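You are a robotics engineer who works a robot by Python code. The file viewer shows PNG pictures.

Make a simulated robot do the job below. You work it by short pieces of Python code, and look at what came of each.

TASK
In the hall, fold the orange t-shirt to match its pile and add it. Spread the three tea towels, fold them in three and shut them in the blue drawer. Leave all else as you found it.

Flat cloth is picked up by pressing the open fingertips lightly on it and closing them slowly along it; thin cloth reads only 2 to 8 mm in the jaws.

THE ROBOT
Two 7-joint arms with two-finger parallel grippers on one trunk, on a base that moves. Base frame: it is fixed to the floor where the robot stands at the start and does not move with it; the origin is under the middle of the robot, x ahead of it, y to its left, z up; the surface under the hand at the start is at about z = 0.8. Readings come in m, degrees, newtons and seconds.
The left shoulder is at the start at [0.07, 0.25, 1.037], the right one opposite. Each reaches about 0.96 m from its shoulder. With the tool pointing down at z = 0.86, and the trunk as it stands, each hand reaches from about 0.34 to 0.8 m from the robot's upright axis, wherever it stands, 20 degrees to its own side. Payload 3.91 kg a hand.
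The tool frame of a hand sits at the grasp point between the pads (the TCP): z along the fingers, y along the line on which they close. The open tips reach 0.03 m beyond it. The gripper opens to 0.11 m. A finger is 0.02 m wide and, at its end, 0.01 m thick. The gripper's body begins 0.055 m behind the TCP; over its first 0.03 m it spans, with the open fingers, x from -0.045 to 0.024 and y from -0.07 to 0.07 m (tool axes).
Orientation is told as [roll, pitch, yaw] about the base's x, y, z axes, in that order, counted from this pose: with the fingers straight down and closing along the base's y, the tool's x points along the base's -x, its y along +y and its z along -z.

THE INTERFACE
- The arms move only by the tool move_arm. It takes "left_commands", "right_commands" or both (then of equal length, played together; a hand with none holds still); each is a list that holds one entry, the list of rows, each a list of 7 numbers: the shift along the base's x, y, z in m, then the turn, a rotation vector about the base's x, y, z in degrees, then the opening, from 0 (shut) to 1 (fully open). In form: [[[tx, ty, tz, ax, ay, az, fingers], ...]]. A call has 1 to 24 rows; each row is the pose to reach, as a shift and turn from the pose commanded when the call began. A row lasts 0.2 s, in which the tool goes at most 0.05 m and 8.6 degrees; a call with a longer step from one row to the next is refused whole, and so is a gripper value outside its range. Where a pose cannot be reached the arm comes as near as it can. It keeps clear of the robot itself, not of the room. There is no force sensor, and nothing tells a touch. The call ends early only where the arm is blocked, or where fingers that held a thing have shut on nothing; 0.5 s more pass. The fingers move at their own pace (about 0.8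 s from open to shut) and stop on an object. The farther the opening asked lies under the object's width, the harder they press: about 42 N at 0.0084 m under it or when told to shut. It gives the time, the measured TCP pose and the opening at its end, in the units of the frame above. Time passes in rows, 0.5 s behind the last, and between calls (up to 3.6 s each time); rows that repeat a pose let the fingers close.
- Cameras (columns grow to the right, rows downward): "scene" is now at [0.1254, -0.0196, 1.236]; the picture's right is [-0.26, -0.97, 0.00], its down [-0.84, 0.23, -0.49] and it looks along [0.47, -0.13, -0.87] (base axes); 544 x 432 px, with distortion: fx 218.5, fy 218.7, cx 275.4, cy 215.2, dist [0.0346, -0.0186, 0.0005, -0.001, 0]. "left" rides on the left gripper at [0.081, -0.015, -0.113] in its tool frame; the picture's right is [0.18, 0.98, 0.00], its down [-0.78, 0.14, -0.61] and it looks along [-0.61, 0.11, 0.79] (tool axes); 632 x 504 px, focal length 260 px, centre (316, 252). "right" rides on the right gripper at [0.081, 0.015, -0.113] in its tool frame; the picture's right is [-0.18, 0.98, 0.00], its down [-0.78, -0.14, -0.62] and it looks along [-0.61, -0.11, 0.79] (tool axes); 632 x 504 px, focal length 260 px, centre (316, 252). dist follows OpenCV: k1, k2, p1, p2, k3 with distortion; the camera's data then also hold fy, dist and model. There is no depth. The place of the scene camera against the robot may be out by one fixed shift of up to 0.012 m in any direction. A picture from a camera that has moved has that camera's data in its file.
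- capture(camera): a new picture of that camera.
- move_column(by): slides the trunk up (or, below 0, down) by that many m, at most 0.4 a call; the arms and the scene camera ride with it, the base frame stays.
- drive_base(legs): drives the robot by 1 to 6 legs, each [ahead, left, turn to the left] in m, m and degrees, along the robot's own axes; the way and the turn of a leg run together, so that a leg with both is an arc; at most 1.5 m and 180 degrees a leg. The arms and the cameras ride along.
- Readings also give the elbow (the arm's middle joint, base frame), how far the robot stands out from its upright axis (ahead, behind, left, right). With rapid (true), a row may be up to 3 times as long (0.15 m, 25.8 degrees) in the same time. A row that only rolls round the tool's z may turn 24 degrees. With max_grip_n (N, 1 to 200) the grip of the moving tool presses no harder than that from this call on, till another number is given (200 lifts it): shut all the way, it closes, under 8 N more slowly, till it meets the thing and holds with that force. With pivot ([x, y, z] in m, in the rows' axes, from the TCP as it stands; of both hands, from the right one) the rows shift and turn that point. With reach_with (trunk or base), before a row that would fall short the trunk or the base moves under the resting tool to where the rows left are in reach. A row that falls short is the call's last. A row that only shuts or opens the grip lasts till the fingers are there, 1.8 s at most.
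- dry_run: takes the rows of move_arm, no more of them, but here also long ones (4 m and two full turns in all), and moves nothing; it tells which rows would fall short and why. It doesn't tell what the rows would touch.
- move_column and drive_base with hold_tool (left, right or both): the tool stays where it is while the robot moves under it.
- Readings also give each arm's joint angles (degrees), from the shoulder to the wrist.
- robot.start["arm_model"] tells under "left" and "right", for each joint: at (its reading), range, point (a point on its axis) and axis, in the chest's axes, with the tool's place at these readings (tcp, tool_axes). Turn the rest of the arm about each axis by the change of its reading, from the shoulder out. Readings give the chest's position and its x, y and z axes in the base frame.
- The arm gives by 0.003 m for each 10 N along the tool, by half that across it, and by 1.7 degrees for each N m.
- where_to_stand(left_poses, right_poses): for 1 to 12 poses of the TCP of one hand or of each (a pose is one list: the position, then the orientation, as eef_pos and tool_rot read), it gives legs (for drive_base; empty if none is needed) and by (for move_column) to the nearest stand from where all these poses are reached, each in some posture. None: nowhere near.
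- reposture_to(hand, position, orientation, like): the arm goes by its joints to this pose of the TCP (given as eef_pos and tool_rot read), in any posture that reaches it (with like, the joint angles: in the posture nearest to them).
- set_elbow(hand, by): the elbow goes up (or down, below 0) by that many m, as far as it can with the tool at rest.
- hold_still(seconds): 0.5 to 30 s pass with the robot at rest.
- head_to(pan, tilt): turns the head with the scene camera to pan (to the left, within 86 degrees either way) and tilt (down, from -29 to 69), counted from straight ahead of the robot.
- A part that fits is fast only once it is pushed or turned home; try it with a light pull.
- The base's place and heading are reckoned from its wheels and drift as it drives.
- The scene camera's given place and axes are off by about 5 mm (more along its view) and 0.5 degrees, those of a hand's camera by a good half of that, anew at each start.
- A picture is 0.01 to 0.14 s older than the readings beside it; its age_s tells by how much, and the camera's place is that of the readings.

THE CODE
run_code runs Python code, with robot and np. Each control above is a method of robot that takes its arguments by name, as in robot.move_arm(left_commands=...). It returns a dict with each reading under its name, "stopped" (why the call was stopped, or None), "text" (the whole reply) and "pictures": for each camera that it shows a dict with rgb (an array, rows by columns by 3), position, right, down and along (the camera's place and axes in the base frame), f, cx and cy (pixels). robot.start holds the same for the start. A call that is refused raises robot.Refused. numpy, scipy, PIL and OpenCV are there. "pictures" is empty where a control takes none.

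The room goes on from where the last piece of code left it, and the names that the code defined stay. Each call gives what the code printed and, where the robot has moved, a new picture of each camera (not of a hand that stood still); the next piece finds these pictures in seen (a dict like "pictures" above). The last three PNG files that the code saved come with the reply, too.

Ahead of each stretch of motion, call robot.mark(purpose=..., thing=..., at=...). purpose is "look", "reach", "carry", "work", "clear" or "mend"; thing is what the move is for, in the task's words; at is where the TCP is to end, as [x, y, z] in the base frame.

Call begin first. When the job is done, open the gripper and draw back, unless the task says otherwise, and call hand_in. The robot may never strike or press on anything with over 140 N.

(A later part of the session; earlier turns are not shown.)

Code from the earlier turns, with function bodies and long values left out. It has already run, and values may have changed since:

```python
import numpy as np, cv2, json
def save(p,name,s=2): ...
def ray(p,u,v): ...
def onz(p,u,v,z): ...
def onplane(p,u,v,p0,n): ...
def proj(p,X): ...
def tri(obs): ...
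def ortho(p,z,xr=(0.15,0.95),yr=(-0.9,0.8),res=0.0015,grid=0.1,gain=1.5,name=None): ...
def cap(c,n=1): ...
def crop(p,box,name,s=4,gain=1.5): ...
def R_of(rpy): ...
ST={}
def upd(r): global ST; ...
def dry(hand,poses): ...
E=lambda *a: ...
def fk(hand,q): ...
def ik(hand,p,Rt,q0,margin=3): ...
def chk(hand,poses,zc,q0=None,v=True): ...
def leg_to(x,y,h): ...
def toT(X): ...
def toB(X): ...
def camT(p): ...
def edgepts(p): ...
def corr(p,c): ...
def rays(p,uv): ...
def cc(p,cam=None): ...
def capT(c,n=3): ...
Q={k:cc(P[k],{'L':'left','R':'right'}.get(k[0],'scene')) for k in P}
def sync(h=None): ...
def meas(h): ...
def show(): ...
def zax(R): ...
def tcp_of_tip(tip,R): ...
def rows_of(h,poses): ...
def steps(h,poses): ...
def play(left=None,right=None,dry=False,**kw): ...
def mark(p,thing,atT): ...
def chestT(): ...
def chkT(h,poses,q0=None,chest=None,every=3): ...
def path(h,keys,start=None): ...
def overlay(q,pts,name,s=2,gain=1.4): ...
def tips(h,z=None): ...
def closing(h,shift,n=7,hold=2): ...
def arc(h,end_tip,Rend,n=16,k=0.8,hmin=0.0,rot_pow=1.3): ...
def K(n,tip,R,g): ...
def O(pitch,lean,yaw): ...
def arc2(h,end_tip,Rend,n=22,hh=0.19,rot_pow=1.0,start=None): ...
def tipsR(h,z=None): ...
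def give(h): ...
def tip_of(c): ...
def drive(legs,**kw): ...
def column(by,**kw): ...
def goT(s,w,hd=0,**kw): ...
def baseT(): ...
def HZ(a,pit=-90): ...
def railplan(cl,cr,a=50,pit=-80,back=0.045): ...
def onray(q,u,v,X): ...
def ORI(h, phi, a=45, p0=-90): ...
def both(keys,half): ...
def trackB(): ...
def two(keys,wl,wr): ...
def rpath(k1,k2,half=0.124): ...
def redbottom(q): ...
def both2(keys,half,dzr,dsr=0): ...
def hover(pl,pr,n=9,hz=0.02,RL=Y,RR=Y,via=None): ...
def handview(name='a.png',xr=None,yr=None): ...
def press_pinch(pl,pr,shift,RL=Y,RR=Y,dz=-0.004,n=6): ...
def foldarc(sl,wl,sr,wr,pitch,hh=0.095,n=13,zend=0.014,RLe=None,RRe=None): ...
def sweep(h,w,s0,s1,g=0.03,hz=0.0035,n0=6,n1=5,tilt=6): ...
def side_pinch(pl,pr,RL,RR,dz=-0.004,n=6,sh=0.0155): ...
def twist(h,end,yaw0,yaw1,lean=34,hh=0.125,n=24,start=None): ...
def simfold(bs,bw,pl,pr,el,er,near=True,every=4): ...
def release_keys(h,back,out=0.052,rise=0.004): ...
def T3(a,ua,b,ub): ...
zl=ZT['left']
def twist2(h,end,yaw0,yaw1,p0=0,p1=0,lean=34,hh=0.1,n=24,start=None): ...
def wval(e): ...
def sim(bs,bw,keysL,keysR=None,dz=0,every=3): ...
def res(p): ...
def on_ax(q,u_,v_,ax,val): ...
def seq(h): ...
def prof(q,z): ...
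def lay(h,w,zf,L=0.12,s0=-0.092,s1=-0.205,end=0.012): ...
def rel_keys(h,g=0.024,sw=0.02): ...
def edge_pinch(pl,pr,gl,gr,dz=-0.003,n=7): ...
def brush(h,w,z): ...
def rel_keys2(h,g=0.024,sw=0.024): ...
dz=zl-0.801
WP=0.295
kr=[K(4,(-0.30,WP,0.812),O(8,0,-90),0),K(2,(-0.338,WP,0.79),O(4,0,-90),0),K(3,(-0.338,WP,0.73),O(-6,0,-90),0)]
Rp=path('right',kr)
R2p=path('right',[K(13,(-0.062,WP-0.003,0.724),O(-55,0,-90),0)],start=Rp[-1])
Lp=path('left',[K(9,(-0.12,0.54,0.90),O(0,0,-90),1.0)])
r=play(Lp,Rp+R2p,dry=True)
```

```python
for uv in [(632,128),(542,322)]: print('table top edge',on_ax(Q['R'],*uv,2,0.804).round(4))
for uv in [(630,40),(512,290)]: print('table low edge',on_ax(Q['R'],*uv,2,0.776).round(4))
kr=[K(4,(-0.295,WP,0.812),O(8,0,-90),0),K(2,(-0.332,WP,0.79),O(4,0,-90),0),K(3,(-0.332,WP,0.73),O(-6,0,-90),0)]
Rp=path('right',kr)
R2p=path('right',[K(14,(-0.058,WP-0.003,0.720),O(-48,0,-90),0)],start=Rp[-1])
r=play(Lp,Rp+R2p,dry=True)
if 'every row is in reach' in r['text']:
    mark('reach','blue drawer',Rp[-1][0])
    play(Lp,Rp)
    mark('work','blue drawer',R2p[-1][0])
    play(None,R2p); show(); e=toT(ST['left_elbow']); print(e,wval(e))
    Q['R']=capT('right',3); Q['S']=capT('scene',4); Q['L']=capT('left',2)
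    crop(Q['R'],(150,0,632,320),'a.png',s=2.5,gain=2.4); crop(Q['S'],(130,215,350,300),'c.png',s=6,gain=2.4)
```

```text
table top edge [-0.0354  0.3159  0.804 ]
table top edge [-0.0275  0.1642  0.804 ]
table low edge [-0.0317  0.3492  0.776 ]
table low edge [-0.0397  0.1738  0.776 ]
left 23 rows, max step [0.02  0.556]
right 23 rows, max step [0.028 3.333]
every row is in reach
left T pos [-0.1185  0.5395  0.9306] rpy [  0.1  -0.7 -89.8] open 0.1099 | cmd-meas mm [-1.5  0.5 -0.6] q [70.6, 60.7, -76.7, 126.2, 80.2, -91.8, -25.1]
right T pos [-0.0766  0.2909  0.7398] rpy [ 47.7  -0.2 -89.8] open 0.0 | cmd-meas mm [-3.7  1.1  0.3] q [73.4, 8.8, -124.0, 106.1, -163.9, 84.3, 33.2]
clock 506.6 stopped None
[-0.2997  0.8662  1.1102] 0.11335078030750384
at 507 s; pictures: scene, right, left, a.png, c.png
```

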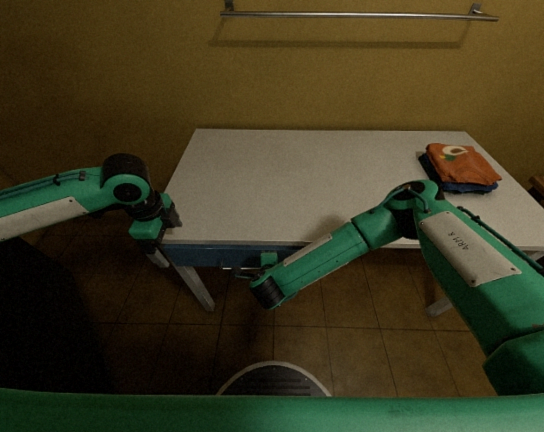

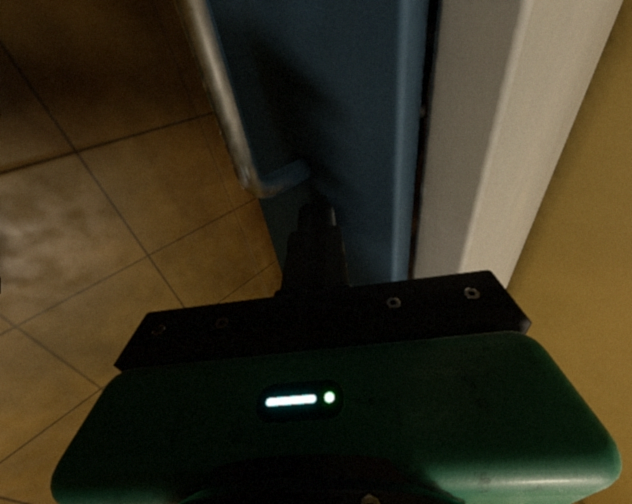

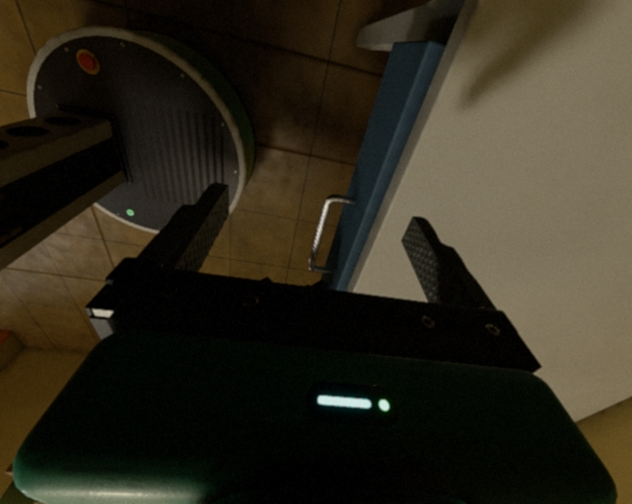

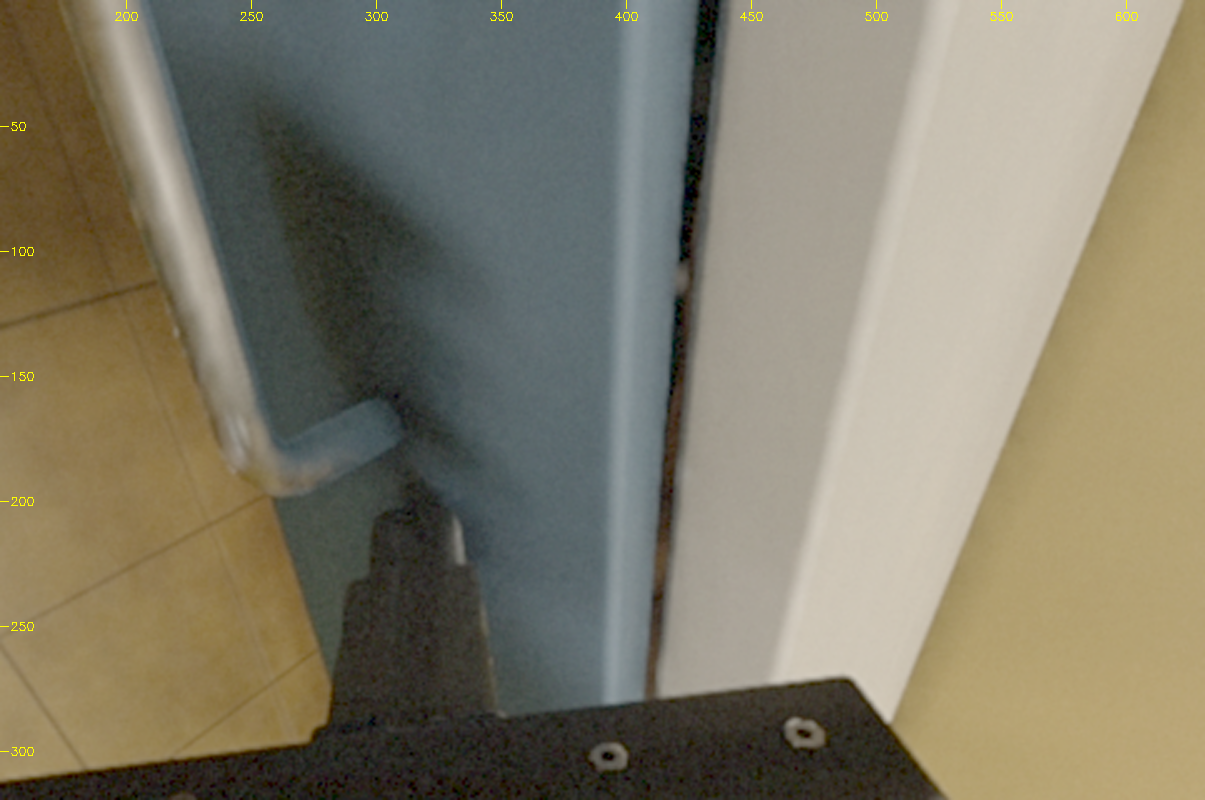

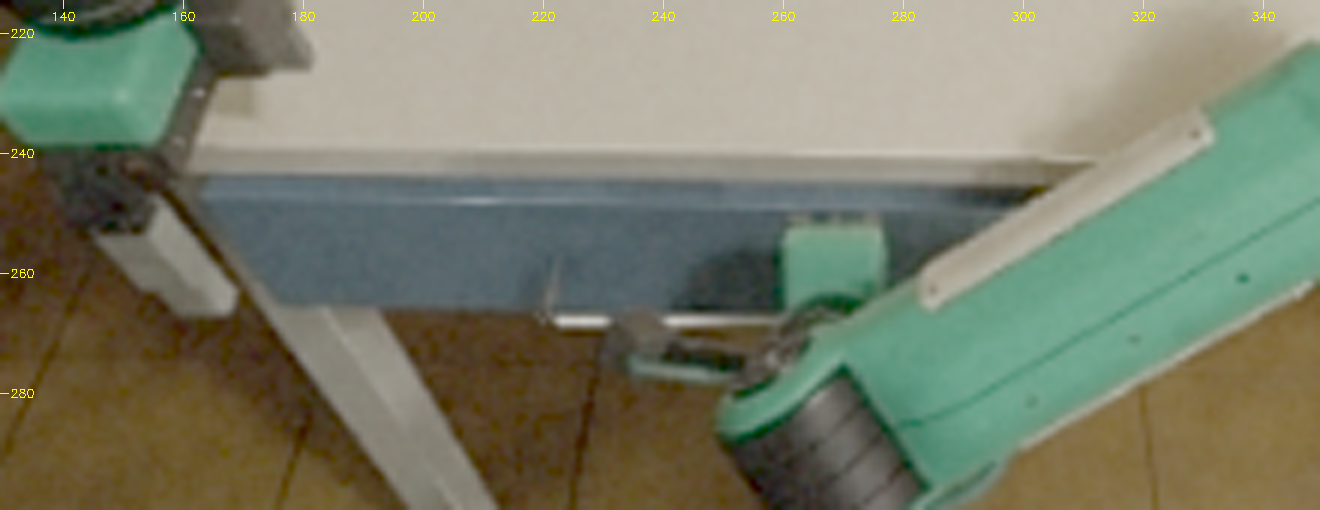

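```python
Rp=path('right',[K(6,(-0.029,WP-0.003,0.718),O(-48,0,-90),0)])
r=play(None,Rp,dry=True)
if 'every row is in reach' in r['text']:
    mark('work','blue drawer',Rp[-1][0])
    play(None,Rp); show()
    Q['R']=capT('right',3); Q['S']=capT('scene',4); Q['L']=capT('left',2)
    crop(Q['R'],(150,0,632,320),'a.png',s=2.5,gain=2.4); crop(Q['S'],(130,215,350,300),'c.png',s=6,gain=2.4)
```

```text
right 6 rows, max step [0.006 0.   ]
every row is in reach
left T pos [-0.1199  0.5385  0.9309] rpy [  0.2  -0.7 -89.8] open 0.1099 | cmd-meas mm [-0.1  1.5 -0.9] q [70.6, 60.6, -76.8, 126.0, 80.2, -91.7, -25.3]
right T pos [-0.0543  0.2903  0.7381] rpy [ 47.4  -0.3 -90. ] open 0.0 | cmd-meas mm [ 3.   1.7 -0. ] q [74.0, 9.1, -123.3, 103.0, -162.7, 81.0, 31.3]
clock 508.2 stopped None
at 508 s; pictures: scene, right, a.png, c.png
```

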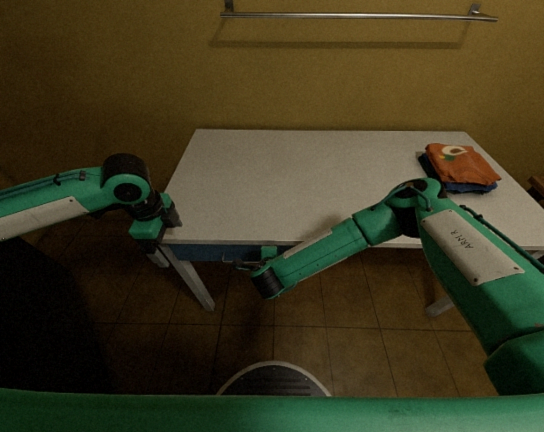

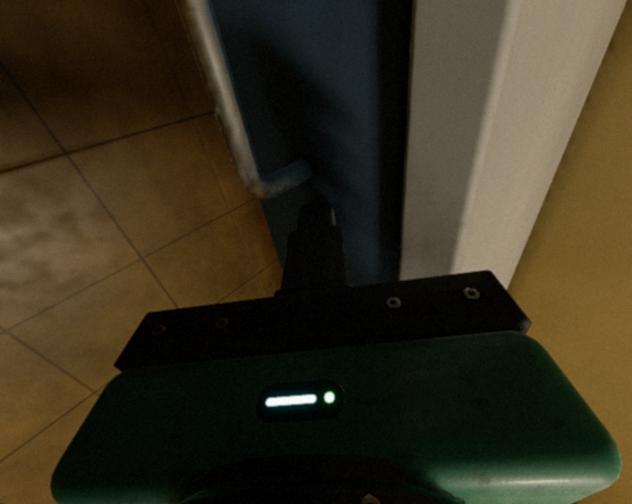

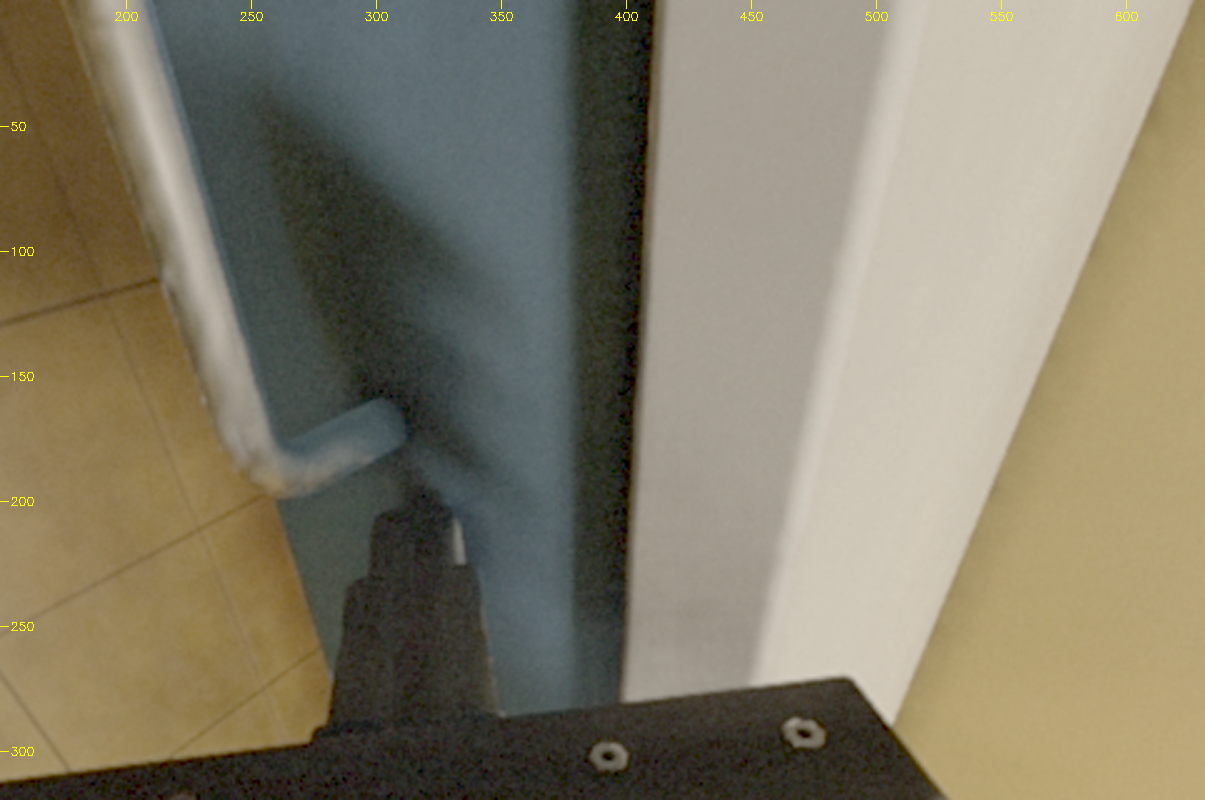

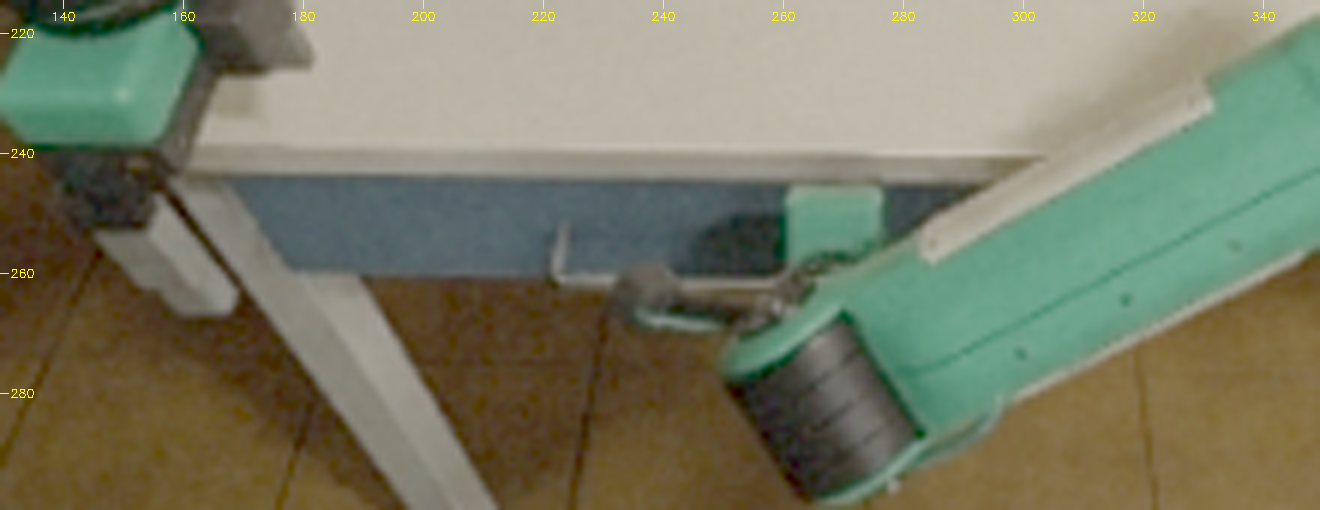

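```python
Rp=path('right',[K(4,(-0.095,0.288,0.745),O(-42,0,-90),0),K(5,(-0.16,0.20,0.82),O(-20,0,-90),0.6),K(5,(-0.17,0.08,0.90),O(0,0,-90),1.0)])
r=play(None,Rp,dry=True)
if 'every row is in reach' in r['text']:
    mark('clear','blue drawer',Rp[-1][0])
    play(None,Rp); show()
    Q['R']=capT('right',3); Q['S']=capT('scene',6); Q['L']=capT('left',3)
    crop(Q['S'],(110,100,544,330),'a.png',s=3,gain=2.0); crop(Q['L'],(250,0,520,300),'b.png',s=3,gain=2.4)
    for nm,obs in [('bar left corner',[(Q['L'],338,197),(Q['S'],222.5,261)])]:
        X,e=tri(obs); print(nm,X.round(4),np.round(e,4))
    print('table edge',on_ax(Q['S'],222,239.5,2,0.80).round(4))
```

```text
right 14 rows, max step [0.035 4.4  ]
every row is in reach
left T pos [-0.1185  0.5379  0.9306] rpy [  0.1  -0.7 -89.8] open 0.1099 | cmd-meas mm [-1.5  2.1 -0.6] q [70.8, 60.7, -77.1, 126.1, 80.3, -91.6, -25.2]
right T pos [-0.1663  0.0785  0.9299] rpy [ -0.3   0.5 -89.7] open 0.11 | cmd-meas mm [-3.7  1.5  0.1] q [97.6, 51.6, -109.0, 132.7, -95.2, 76.8, -9.9]
clock 511.5 stopped None
bar left corner [-0.0662  0.4575  0.7074] [0.0038 0.0038]
table edge [-0.0359  0.4452  0.8   ]
at 511 s; pictures: scene, right, a.png, b.png
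```

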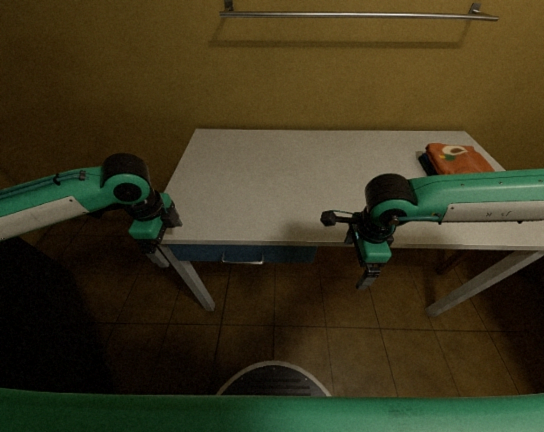

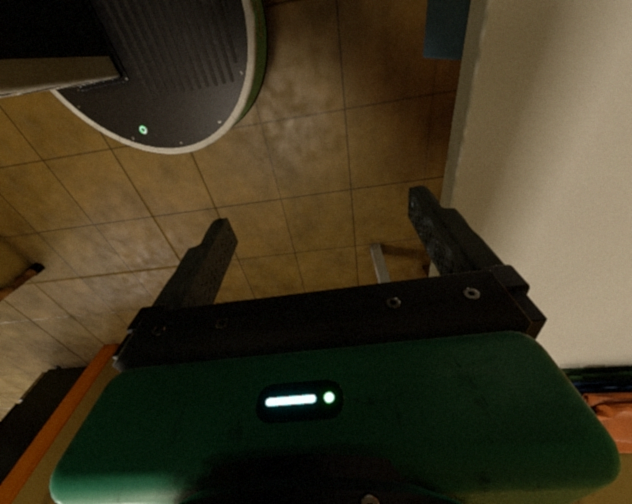

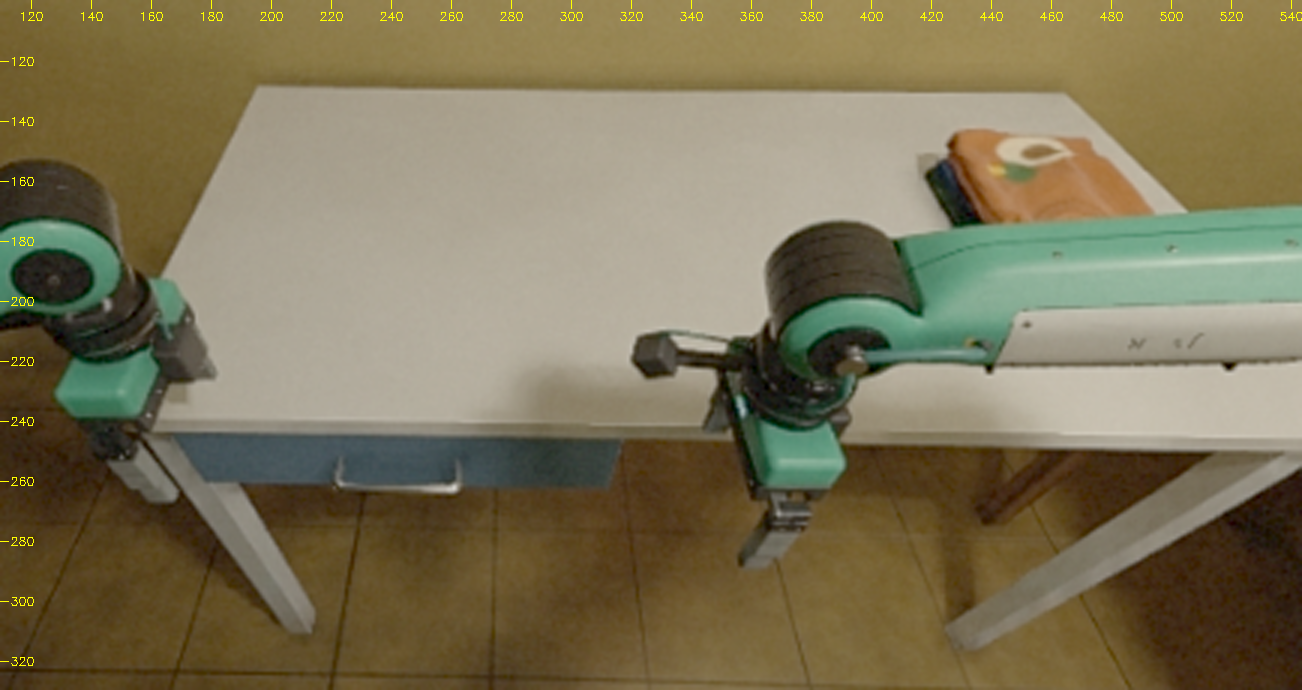

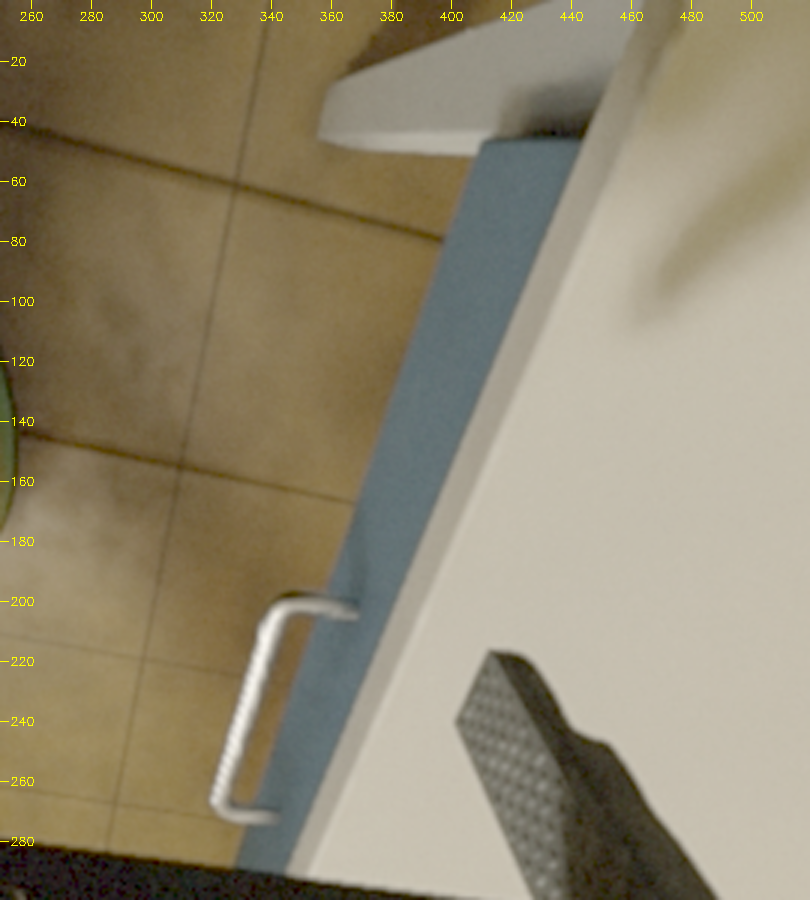

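Request:
hand_in()

```text
Handed in.
```

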